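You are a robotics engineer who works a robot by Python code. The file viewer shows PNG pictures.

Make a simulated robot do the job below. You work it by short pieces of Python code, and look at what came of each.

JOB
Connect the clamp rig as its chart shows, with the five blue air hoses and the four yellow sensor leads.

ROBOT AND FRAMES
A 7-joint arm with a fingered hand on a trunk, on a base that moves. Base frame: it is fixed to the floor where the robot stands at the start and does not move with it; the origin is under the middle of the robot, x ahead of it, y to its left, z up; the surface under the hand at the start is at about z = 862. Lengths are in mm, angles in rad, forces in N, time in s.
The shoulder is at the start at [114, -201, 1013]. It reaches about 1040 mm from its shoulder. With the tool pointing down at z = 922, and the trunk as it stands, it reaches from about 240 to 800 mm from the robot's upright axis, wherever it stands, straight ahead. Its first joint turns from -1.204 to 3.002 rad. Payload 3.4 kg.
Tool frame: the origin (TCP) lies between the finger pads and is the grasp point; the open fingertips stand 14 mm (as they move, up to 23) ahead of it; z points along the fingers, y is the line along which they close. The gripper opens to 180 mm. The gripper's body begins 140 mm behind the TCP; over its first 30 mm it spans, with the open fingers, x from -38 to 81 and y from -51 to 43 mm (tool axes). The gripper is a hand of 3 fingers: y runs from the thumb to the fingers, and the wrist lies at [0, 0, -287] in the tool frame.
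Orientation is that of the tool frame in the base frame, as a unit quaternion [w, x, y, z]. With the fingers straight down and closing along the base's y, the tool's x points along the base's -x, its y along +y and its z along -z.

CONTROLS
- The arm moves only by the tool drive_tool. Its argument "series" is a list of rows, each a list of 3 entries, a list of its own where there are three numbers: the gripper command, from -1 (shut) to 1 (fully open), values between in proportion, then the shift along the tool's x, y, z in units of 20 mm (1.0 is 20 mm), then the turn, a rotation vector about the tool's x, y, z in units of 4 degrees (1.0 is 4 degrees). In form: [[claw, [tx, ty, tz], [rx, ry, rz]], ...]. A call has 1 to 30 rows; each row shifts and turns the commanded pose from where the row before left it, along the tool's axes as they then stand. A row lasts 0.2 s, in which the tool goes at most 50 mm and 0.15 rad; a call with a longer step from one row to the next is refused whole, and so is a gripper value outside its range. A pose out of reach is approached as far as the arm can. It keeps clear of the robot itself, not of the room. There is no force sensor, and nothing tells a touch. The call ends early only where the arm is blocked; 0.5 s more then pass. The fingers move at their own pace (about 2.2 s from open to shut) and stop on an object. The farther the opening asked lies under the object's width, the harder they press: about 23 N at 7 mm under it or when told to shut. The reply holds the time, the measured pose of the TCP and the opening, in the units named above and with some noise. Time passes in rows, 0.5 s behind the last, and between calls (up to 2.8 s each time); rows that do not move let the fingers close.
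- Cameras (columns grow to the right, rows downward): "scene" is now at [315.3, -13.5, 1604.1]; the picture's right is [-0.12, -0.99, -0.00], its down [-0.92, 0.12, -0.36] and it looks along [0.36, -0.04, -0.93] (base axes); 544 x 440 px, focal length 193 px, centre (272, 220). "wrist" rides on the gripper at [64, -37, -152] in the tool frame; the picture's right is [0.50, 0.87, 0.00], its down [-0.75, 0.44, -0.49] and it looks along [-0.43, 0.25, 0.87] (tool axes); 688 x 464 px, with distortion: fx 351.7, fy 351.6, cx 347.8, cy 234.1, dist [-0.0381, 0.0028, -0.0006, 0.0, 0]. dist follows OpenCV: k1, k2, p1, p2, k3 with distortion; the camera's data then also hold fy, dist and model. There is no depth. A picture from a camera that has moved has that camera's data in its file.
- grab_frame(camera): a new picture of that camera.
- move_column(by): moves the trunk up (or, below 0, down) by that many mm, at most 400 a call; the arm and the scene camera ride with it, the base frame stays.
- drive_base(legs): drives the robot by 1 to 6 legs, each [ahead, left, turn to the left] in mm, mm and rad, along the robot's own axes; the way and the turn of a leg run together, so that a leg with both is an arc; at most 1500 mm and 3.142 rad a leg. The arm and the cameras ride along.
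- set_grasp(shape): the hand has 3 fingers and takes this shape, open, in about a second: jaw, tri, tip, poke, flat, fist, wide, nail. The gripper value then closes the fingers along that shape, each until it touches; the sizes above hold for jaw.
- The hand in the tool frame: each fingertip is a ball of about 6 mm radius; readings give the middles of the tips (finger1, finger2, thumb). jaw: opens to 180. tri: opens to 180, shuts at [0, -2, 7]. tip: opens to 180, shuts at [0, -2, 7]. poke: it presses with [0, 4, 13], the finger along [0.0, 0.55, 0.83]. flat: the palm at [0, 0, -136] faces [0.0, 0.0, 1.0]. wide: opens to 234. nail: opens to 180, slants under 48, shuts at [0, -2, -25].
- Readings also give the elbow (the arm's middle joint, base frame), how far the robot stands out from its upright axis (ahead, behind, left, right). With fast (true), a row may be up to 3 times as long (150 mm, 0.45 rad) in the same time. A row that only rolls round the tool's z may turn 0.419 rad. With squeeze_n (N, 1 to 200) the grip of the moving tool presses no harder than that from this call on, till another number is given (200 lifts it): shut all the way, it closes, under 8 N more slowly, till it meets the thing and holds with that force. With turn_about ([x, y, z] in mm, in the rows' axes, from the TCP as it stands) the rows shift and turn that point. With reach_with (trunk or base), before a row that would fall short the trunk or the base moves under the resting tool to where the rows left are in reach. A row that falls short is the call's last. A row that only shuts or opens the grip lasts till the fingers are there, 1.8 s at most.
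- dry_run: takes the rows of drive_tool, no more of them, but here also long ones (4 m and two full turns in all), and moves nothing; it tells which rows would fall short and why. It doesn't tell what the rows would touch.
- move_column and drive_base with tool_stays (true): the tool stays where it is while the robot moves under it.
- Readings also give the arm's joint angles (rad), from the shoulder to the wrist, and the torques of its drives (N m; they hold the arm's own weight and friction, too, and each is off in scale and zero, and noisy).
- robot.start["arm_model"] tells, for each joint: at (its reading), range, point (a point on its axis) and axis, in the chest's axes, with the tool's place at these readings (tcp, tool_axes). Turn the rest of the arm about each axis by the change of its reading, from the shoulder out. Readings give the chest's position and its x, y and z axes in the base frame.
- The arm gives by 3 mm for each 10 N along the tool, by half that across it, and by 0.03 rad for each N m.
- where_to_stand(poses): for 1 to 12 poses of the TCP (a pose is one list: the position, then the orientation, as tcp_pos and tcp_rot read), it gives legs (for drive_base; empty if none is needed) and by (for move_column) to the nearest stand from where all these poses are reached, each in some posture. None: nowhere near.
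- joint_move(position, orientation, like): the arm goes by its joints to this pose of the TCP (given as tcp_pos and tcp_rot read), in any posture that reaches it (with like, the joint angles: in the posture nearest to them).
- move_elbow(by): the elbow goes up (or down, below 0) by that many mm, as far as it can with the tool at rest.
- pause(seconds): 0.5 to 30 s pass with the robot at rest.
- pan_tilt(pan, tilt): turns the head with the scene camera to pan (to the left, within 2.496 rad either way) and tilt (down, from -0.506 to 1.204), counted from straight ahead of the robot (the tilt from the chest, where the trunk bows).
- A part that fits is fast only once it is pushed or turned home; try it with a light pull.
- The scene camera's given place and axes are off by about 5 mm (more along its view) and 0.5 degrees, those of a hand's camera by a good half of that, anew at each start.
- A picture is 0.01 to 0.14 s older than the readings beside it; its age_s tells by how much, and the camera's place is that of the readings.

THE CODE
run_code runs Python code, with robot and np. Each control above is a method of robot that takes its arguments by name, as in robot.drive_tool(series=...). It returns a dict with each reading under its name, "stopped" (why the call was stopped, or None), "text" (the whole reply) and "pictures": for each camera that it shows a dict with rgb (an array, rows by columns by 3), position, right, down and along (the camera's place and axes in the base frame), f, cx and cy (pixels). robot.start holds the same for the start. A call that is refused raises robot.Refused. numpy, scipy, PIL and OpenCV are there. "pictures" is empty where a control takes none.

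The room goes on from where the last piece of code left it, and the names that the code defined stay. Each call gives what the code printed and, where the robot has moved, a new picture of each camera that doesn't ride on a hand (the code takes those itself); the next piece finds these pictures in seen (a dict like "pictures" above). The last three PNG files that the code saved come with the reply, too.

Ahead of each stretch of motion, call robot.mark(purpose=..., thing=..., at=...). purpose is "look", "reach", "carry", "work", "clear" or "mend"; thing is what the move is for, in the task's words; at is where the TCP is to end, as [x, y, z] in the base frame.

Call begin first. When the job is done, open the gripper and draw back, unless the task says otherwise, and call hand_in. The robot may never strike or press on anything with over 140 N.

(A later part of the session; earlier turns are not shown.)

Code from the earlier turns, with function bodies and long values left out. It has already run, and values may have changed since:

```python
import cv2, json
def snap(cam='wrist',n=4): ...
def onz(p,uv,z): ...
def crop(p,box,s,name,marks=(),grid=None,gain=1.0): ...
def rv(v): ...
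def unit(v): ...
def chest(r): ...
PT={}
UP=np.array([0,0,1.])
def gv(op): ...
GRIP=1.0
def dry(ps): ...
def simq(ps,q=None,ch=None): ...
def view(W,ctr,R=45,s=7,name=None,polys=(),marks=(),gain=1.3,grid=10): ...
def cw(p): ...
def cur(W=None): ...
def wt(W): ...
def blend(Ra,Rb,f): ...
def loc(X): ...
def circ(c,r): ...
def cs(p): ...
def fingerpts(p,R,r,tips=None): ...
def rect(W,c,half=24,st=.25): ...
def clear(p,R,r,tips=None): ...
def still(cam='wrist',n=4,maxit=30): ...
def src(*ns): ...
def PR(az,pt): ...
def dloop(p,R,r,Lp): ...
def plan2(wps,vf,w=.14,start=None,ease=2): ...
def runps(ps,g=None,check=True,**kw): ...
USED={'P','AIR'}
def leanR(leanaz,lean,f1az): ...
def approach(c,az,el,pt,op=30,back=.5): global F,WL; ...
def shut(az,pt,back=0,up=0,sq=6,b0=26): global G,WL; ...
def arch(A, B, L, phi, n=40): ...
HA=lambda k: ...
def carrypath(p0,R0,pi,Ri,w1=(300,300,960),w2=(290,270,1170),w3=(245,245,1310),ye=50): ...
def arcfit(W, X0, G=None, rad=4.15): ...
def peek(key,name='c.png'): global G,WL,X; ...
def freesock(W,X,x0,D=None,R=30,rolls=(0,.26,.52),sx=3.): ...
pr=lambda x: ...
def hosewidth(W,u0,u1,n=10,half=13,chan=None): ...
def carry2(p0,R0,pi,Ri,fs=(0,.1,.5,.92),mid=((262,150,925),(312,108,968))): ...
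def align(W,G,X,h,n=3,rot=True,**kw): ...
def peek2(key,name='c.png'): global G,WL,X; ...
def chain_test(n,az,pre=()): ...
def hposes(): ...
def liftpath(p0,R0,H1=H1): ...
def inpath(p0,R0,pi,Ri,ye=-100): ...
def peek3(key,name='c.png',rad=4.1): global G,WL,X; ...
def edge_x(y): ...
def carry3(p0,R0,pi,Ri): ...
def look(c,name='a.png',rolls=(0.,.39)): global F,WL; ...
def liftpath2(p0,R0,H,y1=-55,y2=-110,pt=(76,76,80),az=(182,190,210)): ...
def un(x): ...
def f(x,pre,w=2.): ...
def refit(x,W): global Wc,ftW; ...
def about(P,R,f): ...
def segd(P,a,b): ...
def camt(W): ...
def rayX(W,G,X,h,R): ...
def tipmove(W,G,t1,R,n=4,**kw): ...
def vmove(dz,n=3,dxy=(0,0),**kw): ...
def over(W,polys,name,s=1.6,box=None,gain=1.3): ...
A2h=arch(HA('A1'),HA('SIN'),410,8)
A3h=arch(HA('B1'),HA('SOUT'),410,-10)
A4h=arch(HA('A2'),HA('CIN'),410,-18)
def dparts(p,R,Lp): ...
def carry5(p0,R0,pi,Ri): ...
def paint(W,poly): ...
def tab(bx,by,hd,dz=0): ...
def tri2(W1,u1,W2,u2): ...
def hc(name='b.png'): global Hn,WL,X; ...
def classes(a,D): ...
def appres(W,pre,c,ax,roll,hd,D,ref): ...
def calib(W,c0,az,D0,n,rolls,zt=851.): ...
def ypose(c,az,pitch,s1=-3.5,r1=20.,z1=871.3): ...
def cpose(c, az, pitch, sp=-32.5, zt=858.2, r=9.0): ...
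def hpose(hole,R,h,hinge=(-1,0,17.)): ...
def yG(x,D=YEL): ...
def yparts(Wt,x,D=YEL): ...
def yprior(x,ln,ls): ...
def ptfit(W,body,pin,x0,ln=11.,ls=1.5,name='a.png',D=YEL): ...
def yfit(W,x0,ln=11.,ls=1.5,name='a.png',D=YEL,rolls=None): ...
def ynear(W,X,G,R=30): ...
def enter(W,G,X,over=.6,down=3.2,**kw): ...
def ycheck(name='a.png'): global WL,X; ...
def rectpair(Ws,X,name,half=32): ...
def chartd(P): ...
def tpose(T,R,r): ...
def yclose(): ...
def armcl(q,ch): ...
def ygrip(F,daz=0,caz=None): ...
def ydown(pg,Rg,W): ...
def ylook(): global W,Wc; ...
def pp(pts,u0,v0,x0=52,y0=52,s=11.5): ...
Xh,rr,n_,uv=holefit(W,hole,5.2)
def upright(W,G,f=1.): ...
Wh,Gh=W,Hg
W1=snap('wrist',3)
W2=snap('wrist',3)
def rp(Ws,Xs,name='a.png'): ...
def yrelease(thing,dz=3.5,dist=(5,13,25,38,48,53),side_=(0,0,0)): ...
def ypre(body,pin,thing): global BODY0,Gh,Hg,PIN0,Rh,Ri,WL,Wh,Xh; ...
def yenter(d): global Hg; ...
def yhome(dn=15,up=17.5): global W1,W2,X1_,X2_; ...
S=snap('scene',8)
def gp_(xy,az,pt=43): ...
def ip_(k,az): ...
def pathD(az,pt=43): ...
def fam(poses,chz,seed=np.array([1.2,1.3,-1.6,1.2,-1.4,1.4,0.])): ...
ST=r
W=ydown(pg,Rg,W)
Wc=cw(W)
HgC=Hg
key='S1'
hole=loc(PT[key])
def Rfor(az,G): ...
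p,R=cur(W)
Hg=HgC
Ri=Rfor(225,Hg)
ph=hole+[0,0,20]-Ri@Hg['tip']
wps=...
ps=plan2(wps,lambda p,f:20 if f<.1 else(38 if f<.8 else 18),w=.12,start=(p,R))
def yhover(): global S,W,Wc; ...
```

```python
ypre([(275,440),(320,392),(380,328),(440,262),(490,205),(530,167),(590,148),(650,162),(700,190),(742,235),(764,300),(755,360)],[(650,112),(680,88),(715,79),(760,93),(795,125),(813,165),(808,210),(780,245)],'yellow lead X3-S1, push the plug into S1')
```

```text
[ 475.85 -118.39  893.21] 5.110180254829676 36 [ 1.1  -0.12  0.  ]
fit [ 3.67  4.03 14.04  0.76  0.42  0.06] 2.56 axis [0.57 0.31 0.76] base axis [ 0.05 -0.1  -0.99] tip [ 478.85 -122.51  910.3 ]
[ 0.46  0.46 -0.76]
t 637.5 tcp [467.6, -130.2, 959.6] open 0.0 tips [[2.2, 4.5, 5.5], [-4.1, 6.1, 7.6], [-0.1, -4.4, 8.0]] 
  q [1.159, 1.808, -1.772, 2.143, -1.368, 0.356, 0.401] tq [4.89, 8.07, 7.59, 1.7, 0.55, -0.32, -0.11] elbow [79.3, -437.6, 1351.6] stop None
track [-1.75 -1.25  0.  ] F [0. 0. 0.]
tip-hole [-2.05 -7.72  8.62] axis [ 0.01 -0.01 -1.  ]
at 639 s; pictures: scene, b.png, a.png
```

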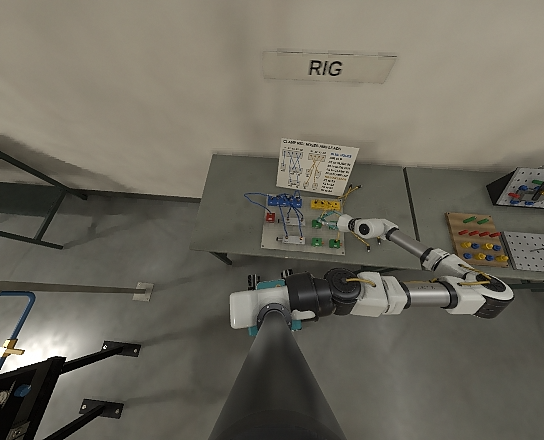

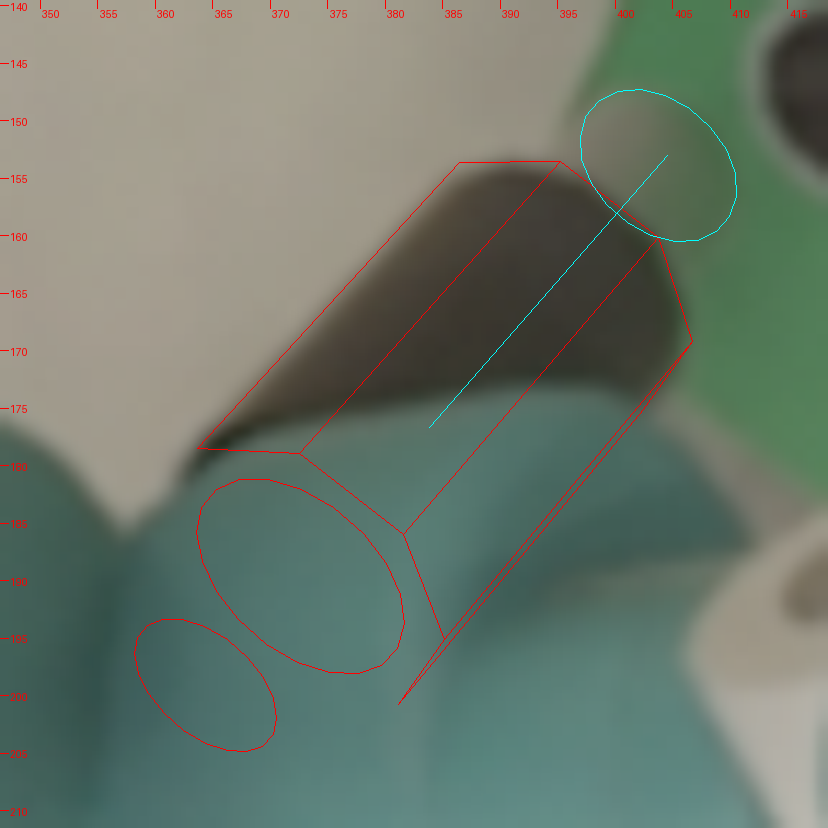

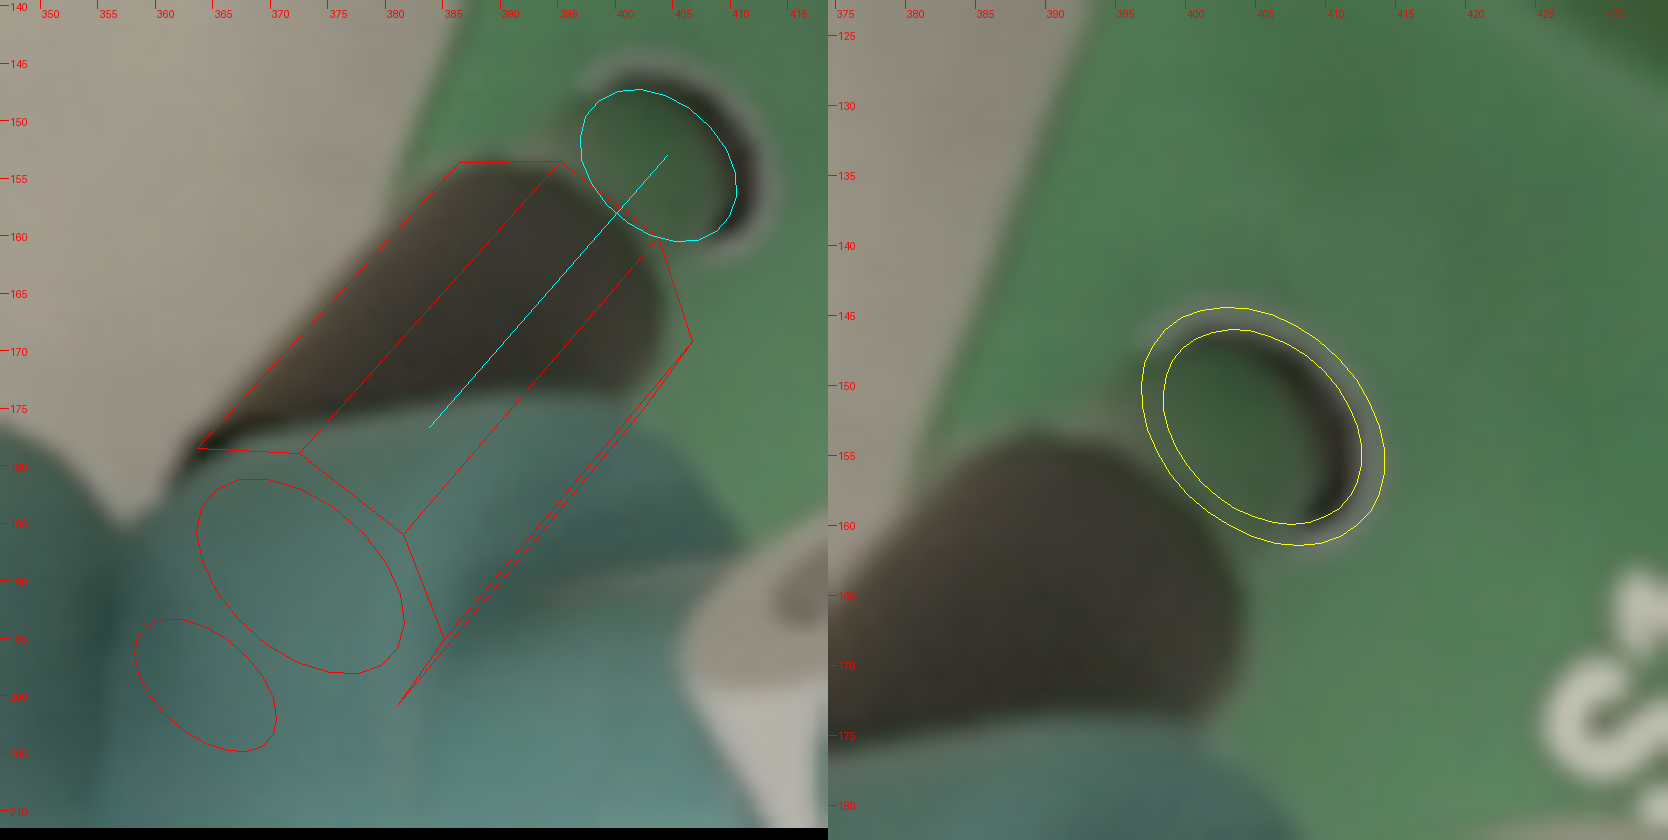

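```python
yenter(np.array([-1.5,0.]))
```

```text
fit [ 3.46  3.21 14.28  0.75  0.42  0.28] 1.82 axis [0.57 0.32 0.76] base axis [ 0.01 -0.   -1.  ] tip [ 472.95 -126.95  902.03]
t 640.4 tcp [469.7, -122.0, 947.9] open 0.0 tips [[2.2, 4.5, 5.5], [-4.1, 6.1, 7.6], [-0.1, -4.4, 8.0]] 
  q [1.138, 1.773, -1.773, 2.138, -1.428, 0.325, 0.461] tq [2.95, 8.05, 5.68, 0.18, 0.38, 0.38, -0.19] elbow [88.7, -439.3, 1347.7] stop None
track [-0.25 -1.    0.  ] F [-0.23  0.54  4.72]
tip-hole [-0.13  1.13 -2.56] axis [ 0.01 -0.   -1.  ]
at 640 s; pictures: scene, b.png, a.png
```

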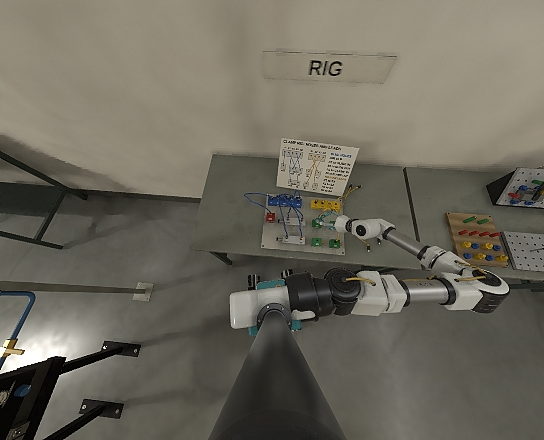

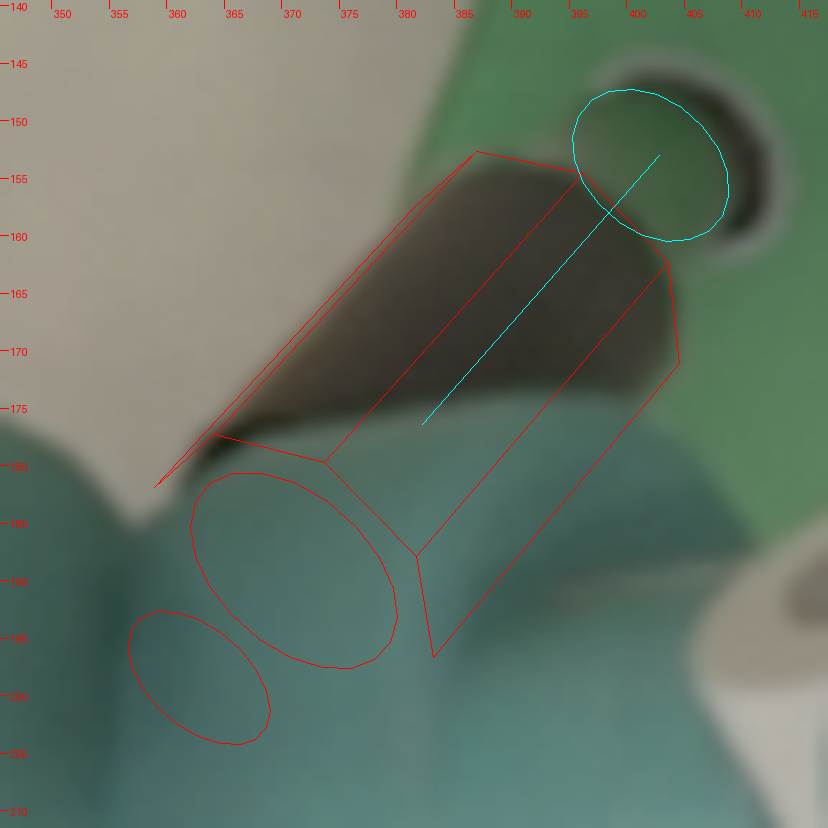

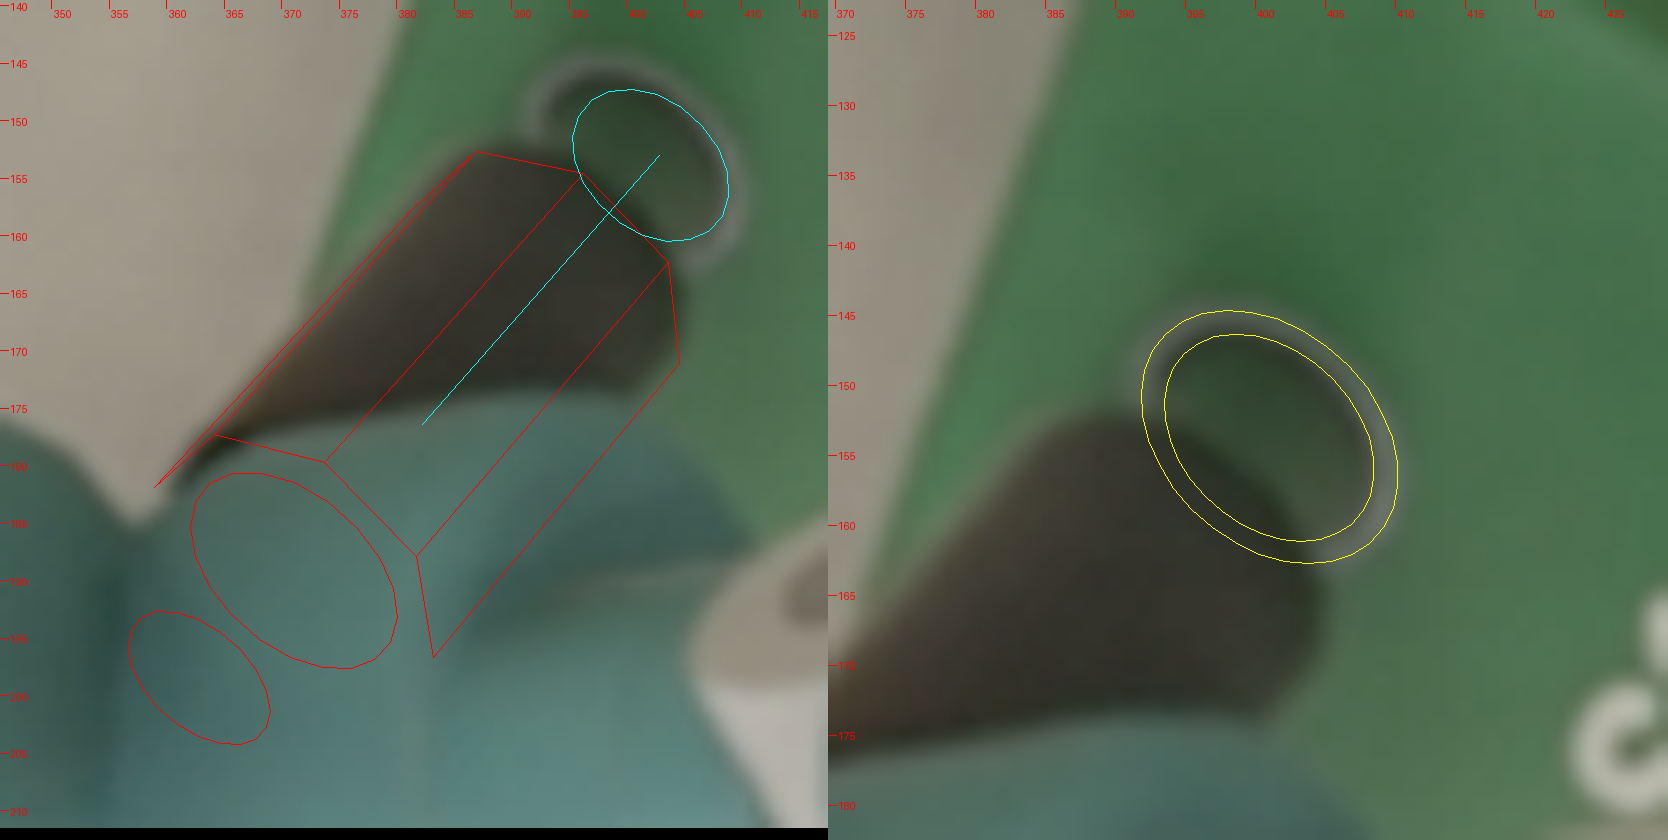

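```python
vmove(-6,3,dxy=(0,-.5),squeeze_n=20);ycheck()
```

```text
t 641.2 tcp [470.5, -122.8, 945.2] open 0.0 tips [[1.9, 3.4, 4.7], [-4.1, 6.1, 7.6], [-0.1, -4.4, 8.0]] 
  q [1.133, 1.766, -1.782, 2.129, -1.419, 0.311, 0.449] tq [1.53, 7.72, 4.53, -0.36, 0.11, 0.87, -0.17] elbow [94.9, -442.1, 1343.1] stop None
track [-1.25  1.5   0.  ] F [-0.46  0.27  8.26]
tip-hole [ 0.47 -0.25 -5.81] axis [ 0.01  0.   -1.  ]
at 641 s; pictures: scene, a.png
```

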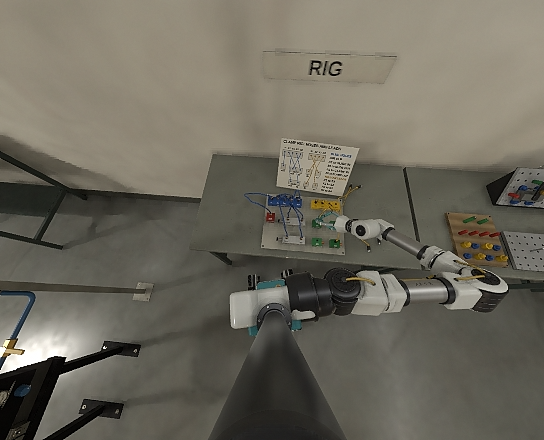

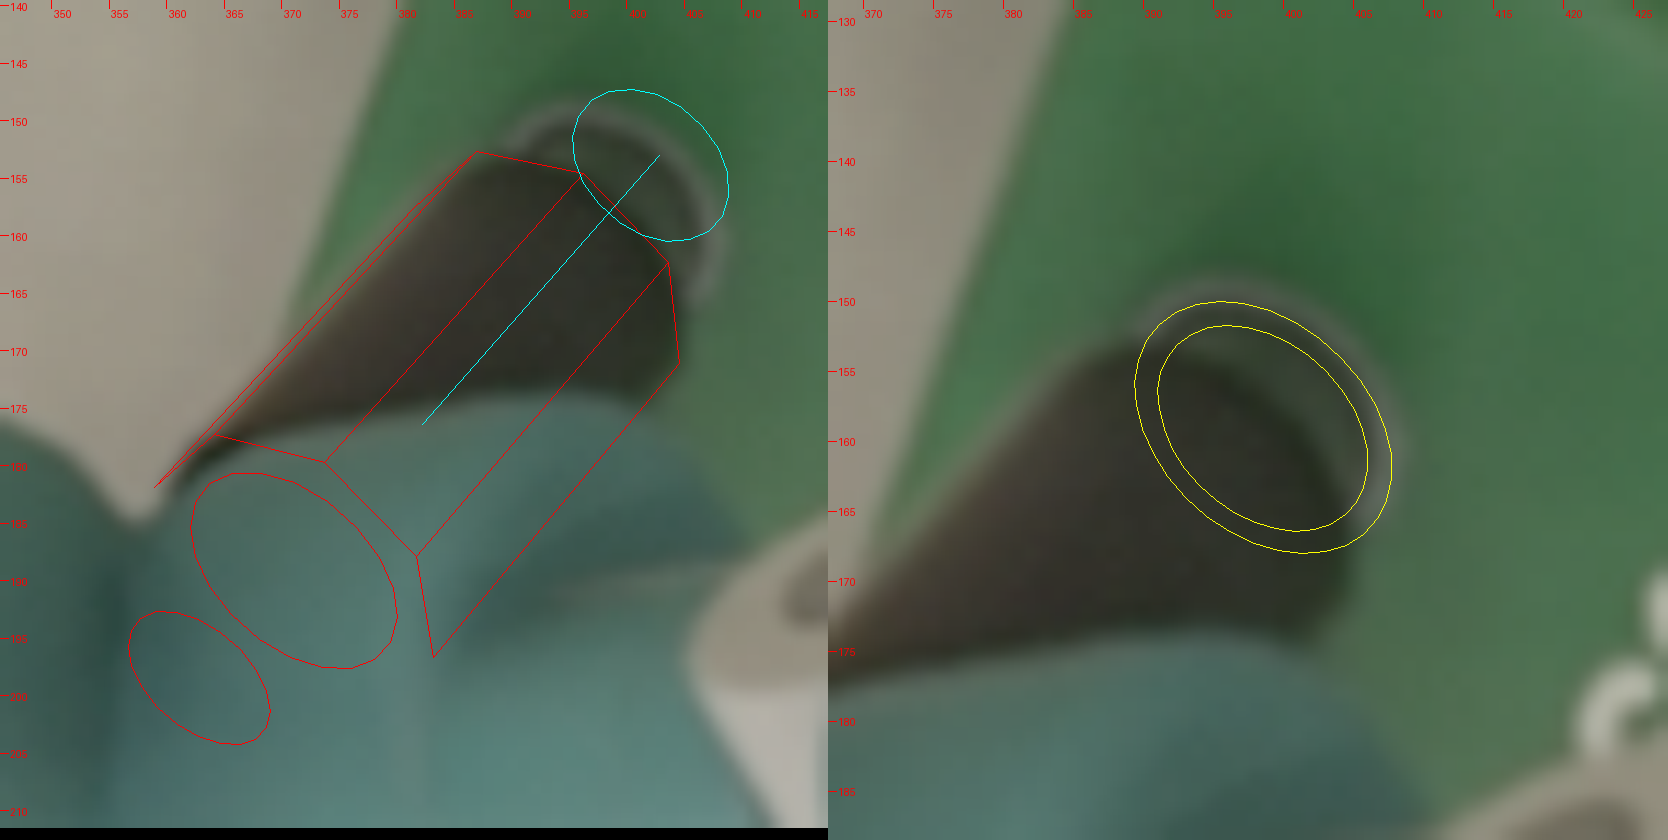

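```python
yhome(16,17.5)
```

```text
t 642.5 tcp [469.8, -124.4, 935.2] open 0.0 tips [[1.9, 3.4, 4.7], [-3.7, 5.5, 7.6], [0.5, -5.0, 8.0]] 
  q [1.121, 1.752, -1.81, 2.112, -1.389, 0.269, 0.4] tq [-3.39, 7.22, -0.88, -2.55, -0.92, 2.84, -0.18] elbow [99.5, -442.4, 1342.5] stop None
push [-0.14  0.13 21.33] [ -0.39  -0.37 -15.97]
t 643.9 tcp [468.8, -124.0, 940.2] open 0.0 tips [[1.9, 3.4, 4.7], [-3.7, 5.5, 7.6], [-0.2, -4.2, 7.9]] 
  q [1.117, 1.765, -1.775, 2.126, -1.417, 0.305, 0.443] tq [5.0, 9.55, 8.24, 2.22, 0.71, -0.36, -0.17] elbow [94.7, -443.7, 1345.2] stop None
pull [ 2.84  2.09 -4.56] [-0.69 -4.1  -9.48]
at 644 s; pictures: scene, a.png
```

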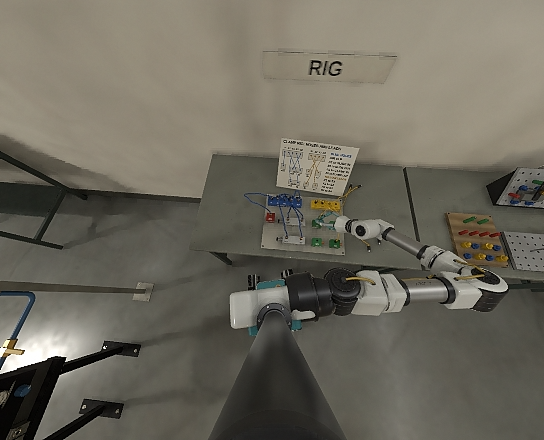

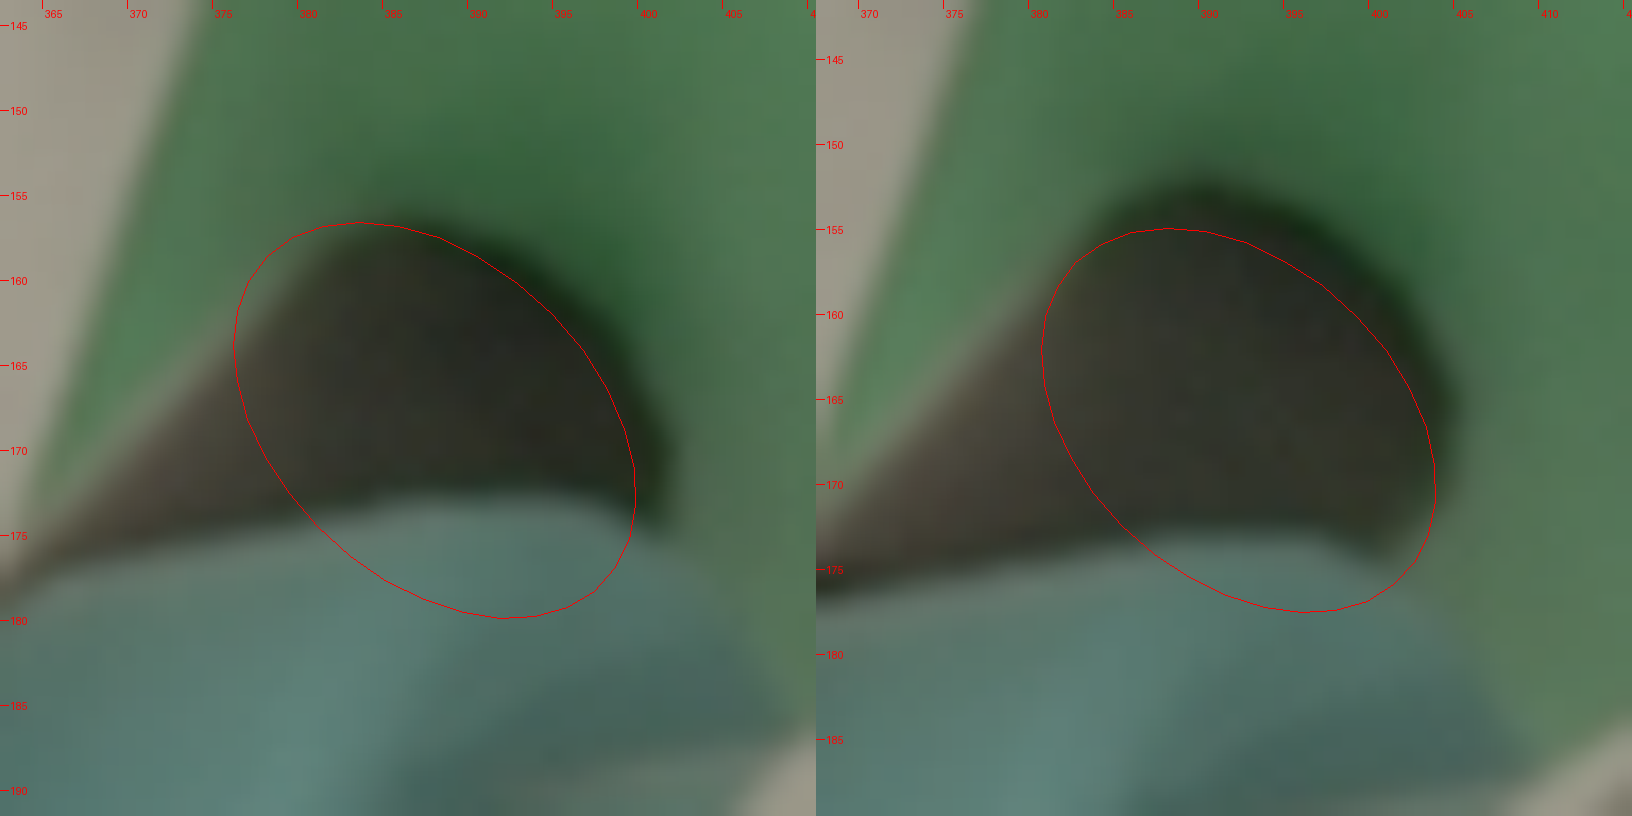

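```python
def lab(Wr,Xr,Wn,off,half=11,rng_=6):
    # shift of the block's top between two pictures, from a patch (the lettering) at offset off from the socket
    a,_=rect(Wr,Xr+np.r_[off,0],half);b,_=rect(Wn,Xr+np.r_[off,0],half+rng_)
    m=cv2.matchTemplate(b.astype(np.float32).mean(2),a.astype(np.float32).mean(2),cv2.TM_CCOEFF_NORMED);j,i=np.unravel_index(m.argmax(),m.shape);n=(m.shape[0]-1)/2
    return Xr+[(i-n)*.25,(j-n)*.25,0],m.max()
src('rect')
o=[lab(Wh,Xh,W_,(-20,2)) for W_ in(W1,W2)];print([(x-Xh,s) for x,s in o])
rp([W1,W2],[x for x,s in o]);rectpair([Wh,W1,W2],Xh,'b.png')
```

```text
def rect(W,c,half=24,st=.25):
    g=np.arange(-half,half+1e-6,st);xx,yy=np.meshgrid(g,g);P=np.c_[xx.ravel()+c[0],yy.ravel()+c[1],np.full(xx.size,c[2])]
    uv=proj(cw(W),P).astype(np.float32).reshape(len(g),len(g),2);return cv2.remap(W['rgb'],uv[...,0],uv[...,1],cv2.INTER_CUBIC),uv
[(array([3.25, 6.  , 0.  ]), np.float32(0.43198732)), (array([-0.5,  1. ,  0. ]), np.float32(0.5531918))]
at 644 s; pictures: a.png, b.png
```

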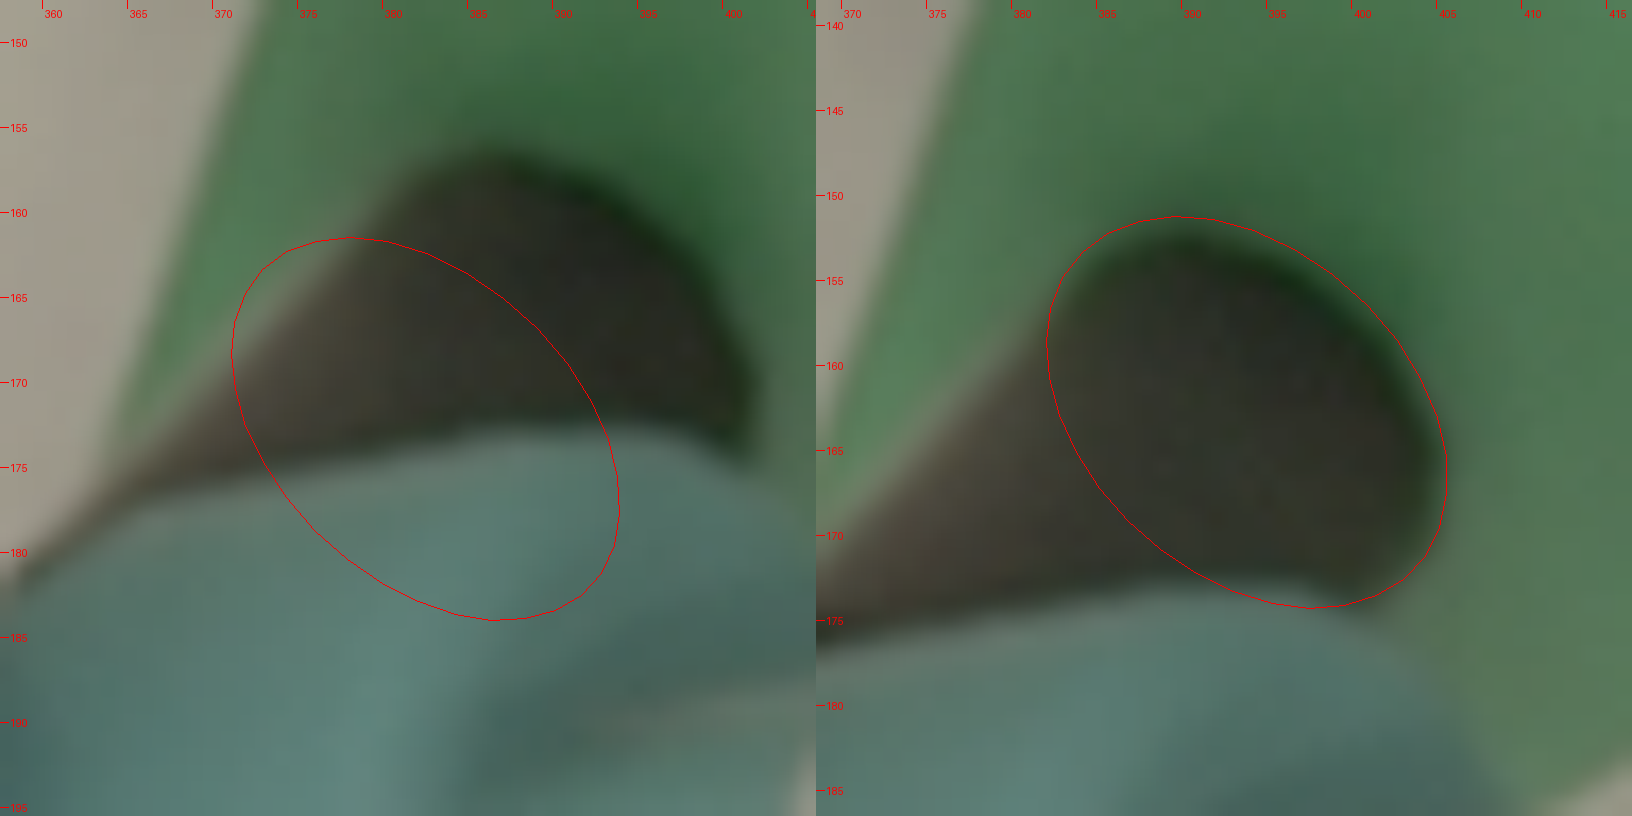

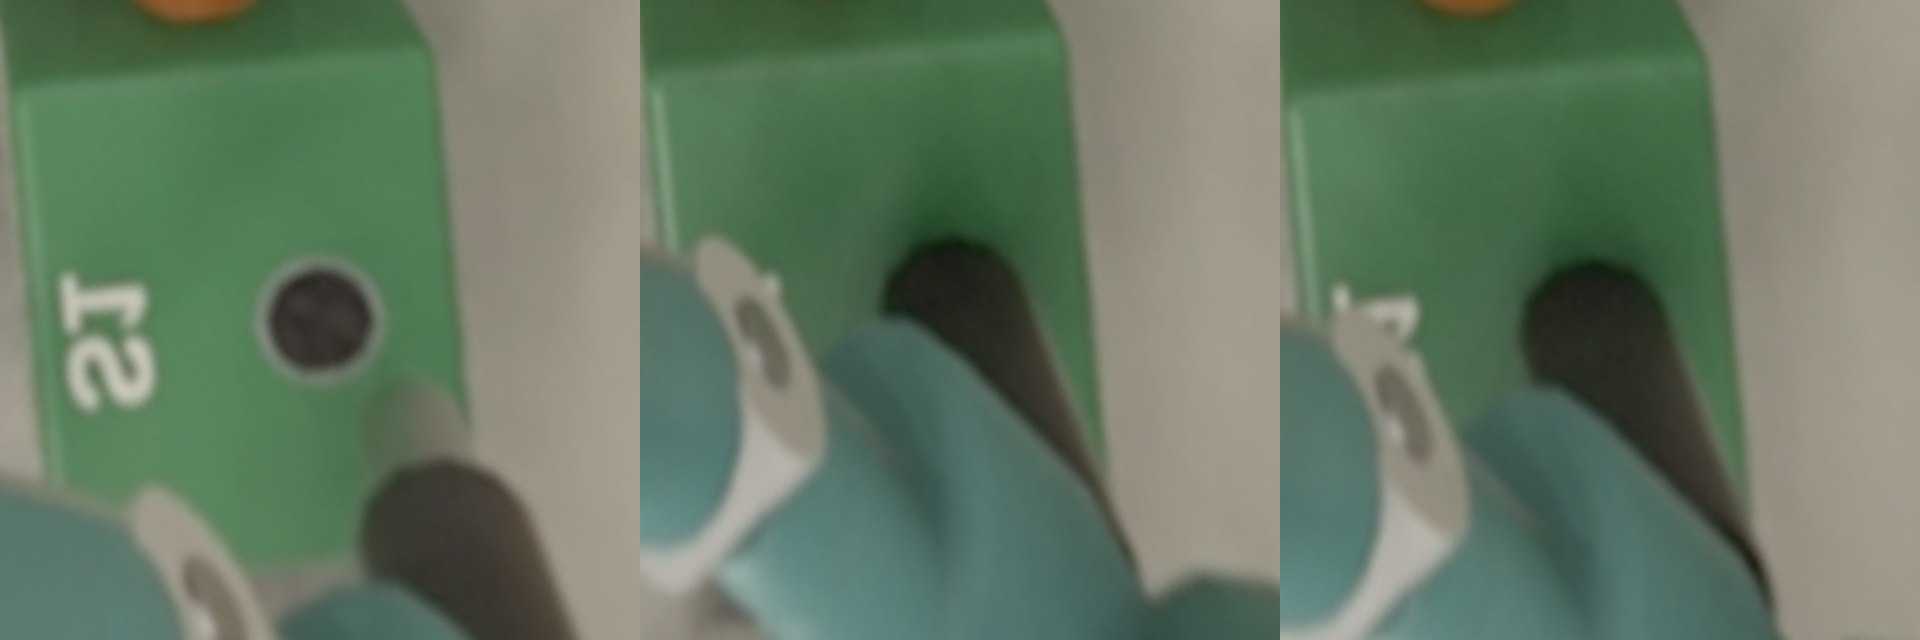

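```python
USED.add('S1')
yrelease('yellow lead X3-S1, plug in S1',dz=3)
W=still('wrist');Wc=cw(W);S=snap('scene',8)
over(Wc,[],'b.png',s=2)
crop(S,(295,155,405,270),9,None,gain=1.4,grid=5).save('s.png')
```

```text
t 647.2 tcp [444.4, -149.4, 978.7] open 24.8 tips [[16.2, 9.7, 6.9], [-15.7, 8.8, 6.9], [-0.4, -18.5, 7.9]] 
  q [1.15, 1.918, -1.772, 2.194, -1.243, 0.375, 0.244] tq [2.74, 8.64, 7.25, 1.32, 0.69, -0.09, -0.16] elbow [39.5, -436.7, 1369.4] stop None
  rows 9 err [ 0.07 -0.84  1.41] [-0.26 -0.2  -0.12]
at 647 s; pictures: scene, b.png, s.png
```

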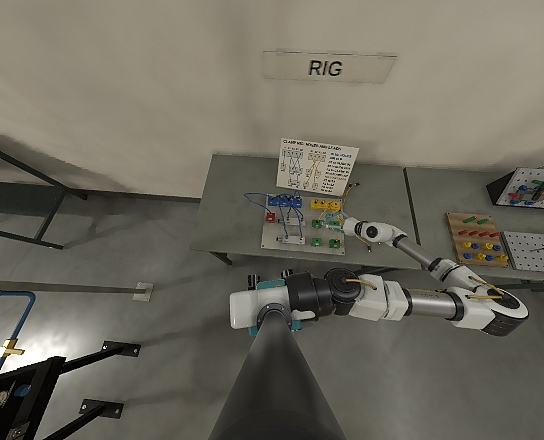

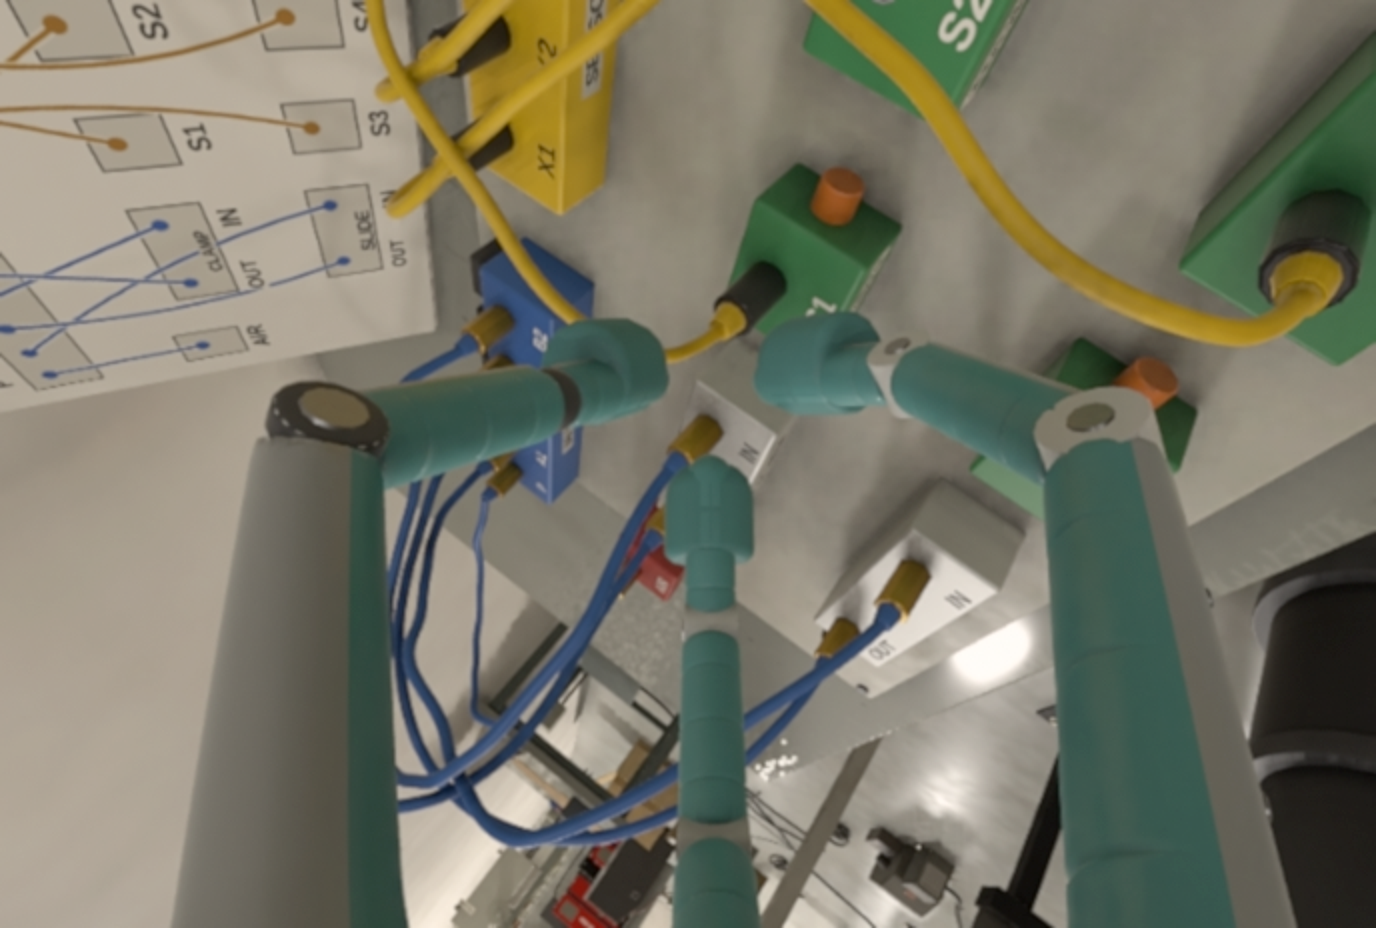

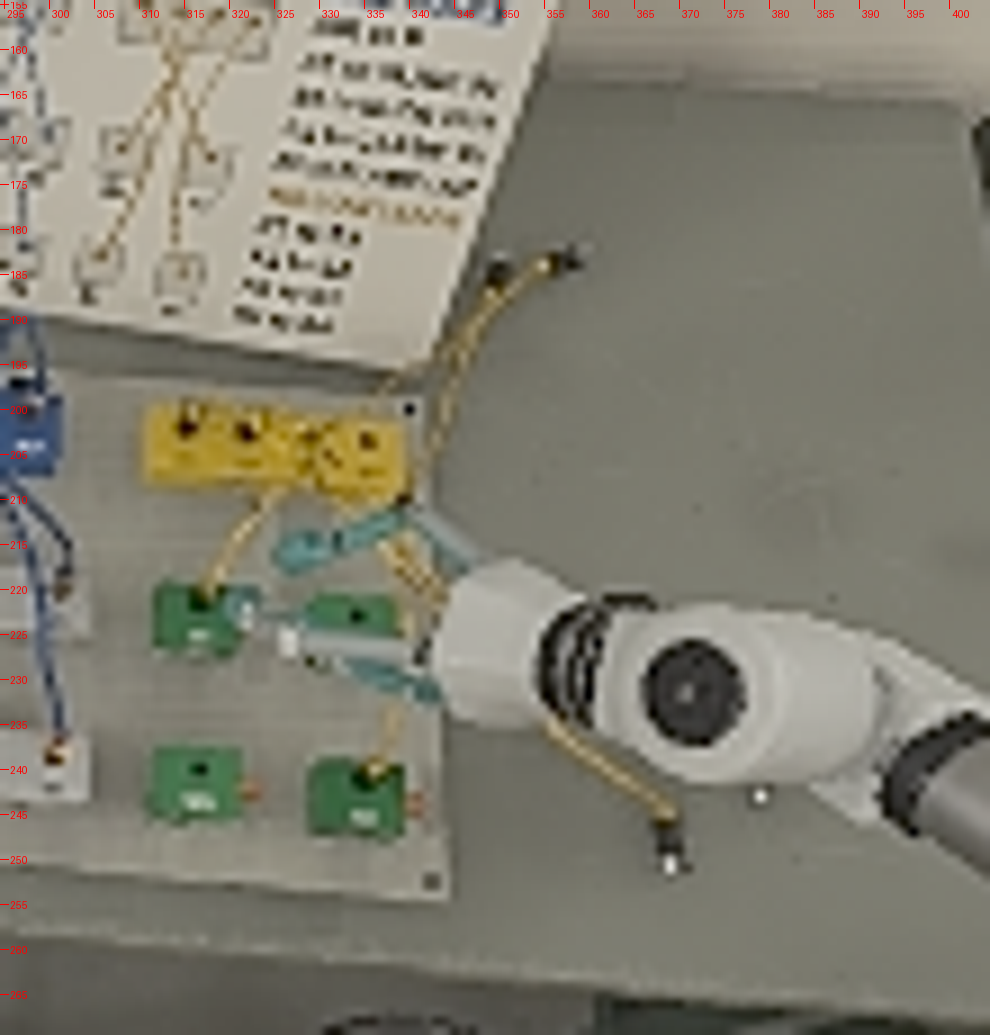

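```python
Sc=cs(S)
for nm,uv in [('D body',(357.3,183.4)),('D pin',(360,183)),('D hinge',(354.3,184)),('A body',(349.8,184.8))]: print(nm,onz(Sc,uv,858).round(0))
ch=chest(ST)
for xy,az in[((730,-375),-20),((690,-410),-30),((690,-410),-45),((650,-420),-45),((650,-420),-60),((600,-450),-60)]:
    a,Ra=gp_(xy,az);m,q=fam([(a,Ra)],ch)[0];print(xy,az,round(m,2),q.round(2),clear(a,Ra,14))
p,R=cur(W);Rv=PR(-20,52)
wps=[(np.array([435,-200,1030.]),blend(R,Rv,.1)),(np.array([510,-330,1040.]),blend(R,Rv,.5)),(np.array([620,-410,985.]),Rv),(np.array([665,-415,925.]),Rv)]
ps=plan2(wps,lambda p,f:42 if f<.8 else 22,w=.14,start=(p,R));Q=simq(ps)
for (a,Ra),(q,e,el_) in list(zip(ps,Q))[::3]+[(ps[-1],Q[-1])]: print('  ',a.round(0),q.round(2),round(e,1),clear(a,Ra,16),fingerpts(a,Ra,16)[:,2].min().round(0))
print(dry(ps),len(ps))
```

```text
D body [ 749. -407.  858.]
D pin [ 752. -425.  858.]
D hinge [ 745. -388.  858.]
A body [ 739. -358.  858.]
(730, -375) -20 0.32 [ 1.03  1.29 -1.46  1.45 -2.54  0.62 -0.85] {'table': -1.0, 'chart': -4.4}
(690, -410) -30 0.23 [ 1.16  1.34 -1.65  1.54 -2.63  0.75 -0.59] {'table': -1.0, 'chart': 32.6}
(690, -410) -45 0.27 [ 1.3   1.22 -1.79  1.5  -2.6   1.   -0.37] {'table': -1.0, 'chart': 11.9}
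(650, -420) -45 0.22 [ 1.24  1.31 -1.75  1.62 -2.65  1.02 -0.34] {'table': -1.0}
(650, -420) -60 0.33 [ 1.35  1.17 -1.86  1.51 -2.53  1.21 -0.17] {'table': -1.0, 'chart': 27.6}
(600, -450) -60 0.27 [ 1.27  1.32 -1.79  1.63 -2.59  1.2  -0.16] {'table': -1.0}
   [ 445. -148.  979.] [ 1.14  1.91 -1.76  2.18 -1.21  0.37  0.22] 0.0 {} 963.0
   [ 447. -202. 1018.] [ 1.15  1.98 -1.59  2.13 -1.18  0.63 -0.02] 0.0 {} 1003.0
   [ 473. -266. 1035.] [ 1.15  1.93 -1.43  1.99 -1.28  0.87 -0.3 ] 0.0 {} 1023.0
   [ 508. -317. 1033.] [ 1.13  1.85 -1.33  1.88 -1.44  0.97 -0.58] 0.0 {} 1022.0
   [ 546. -355. 1021.] [ 1.09  1.77 -1.28  1.82 -1.65  0.97 -0.84] 0.0 {} 1008.0
   [ 588. -386.  999.] [ 1.05  1.7  -1.27  1.77 -1.87  0.89 -1.08] 0.0 {} 987.0
   [ 637. -409.  958.] [ 0.99  1.59 -1.29  1.65 -2.05  0.75 -1.25] 0.0 {} 947.0
   [ 665. -415.  925.] [ 0.96  1.5  -1.3   1.53 -2.09  0.69 -1.29] 0.0 {} 914.0
   [ 665. -415.  925.] [ 0.96  1.5  -1.3   1.53 -2.09  0.69 -1.29] 0.0 {} 914.0
every row is in reach
fingertips at the last pose, as now bent (base frame): [[683.0, -422.0, 932.0], [657.0, -429.0, 914.0], [669.0, -399.0, 913.0]] 22
at 647 s; pictures: scene
```

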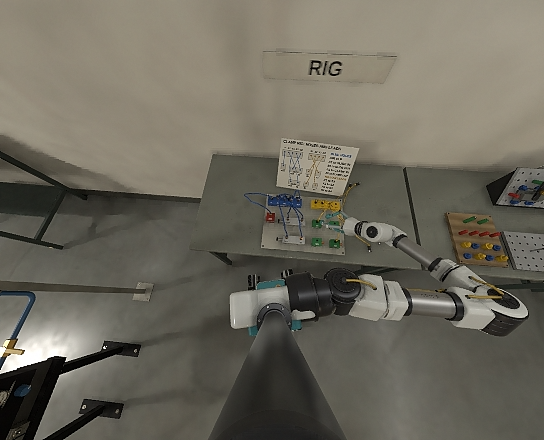

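```python
THING='yellow lead X3-S1, free plug'
robot.mark(purpose='reach',thing=THING,at=[735,-385,866])
runps(ps,gv(24),squeeze_n=12)
W=still('wrist');Wc=cw(W);S=snap('scene',12)
over(Wc,[],'b.png',s=2)
crop(S,(295,155,405,270),9,None,gain=1.4,grid=5).save('s.png')
```

```text
t 652.4 tcp [666.1, -414.3, 924.9] open 24.8 tips [[16.2, 9.7, 6.9], [-15.7, 8.8, 6.9], [-0.4, -18.5, 7.9]] 
  q [1.035, 1.524, -1.36, 1.566, -2.094, 0.703, -1.279] tq [11.31, 12.24, 9.86, -0.37, 0.5, -0.2, -0.18] elbow [181.8, -427.3, 1303.6] stop None
  rows 21 err [ 1.1  0.7 -0.1] [ 0.22  0.   -0.1 ]
at 652 s; pictures: scene, b.png, s.png
```

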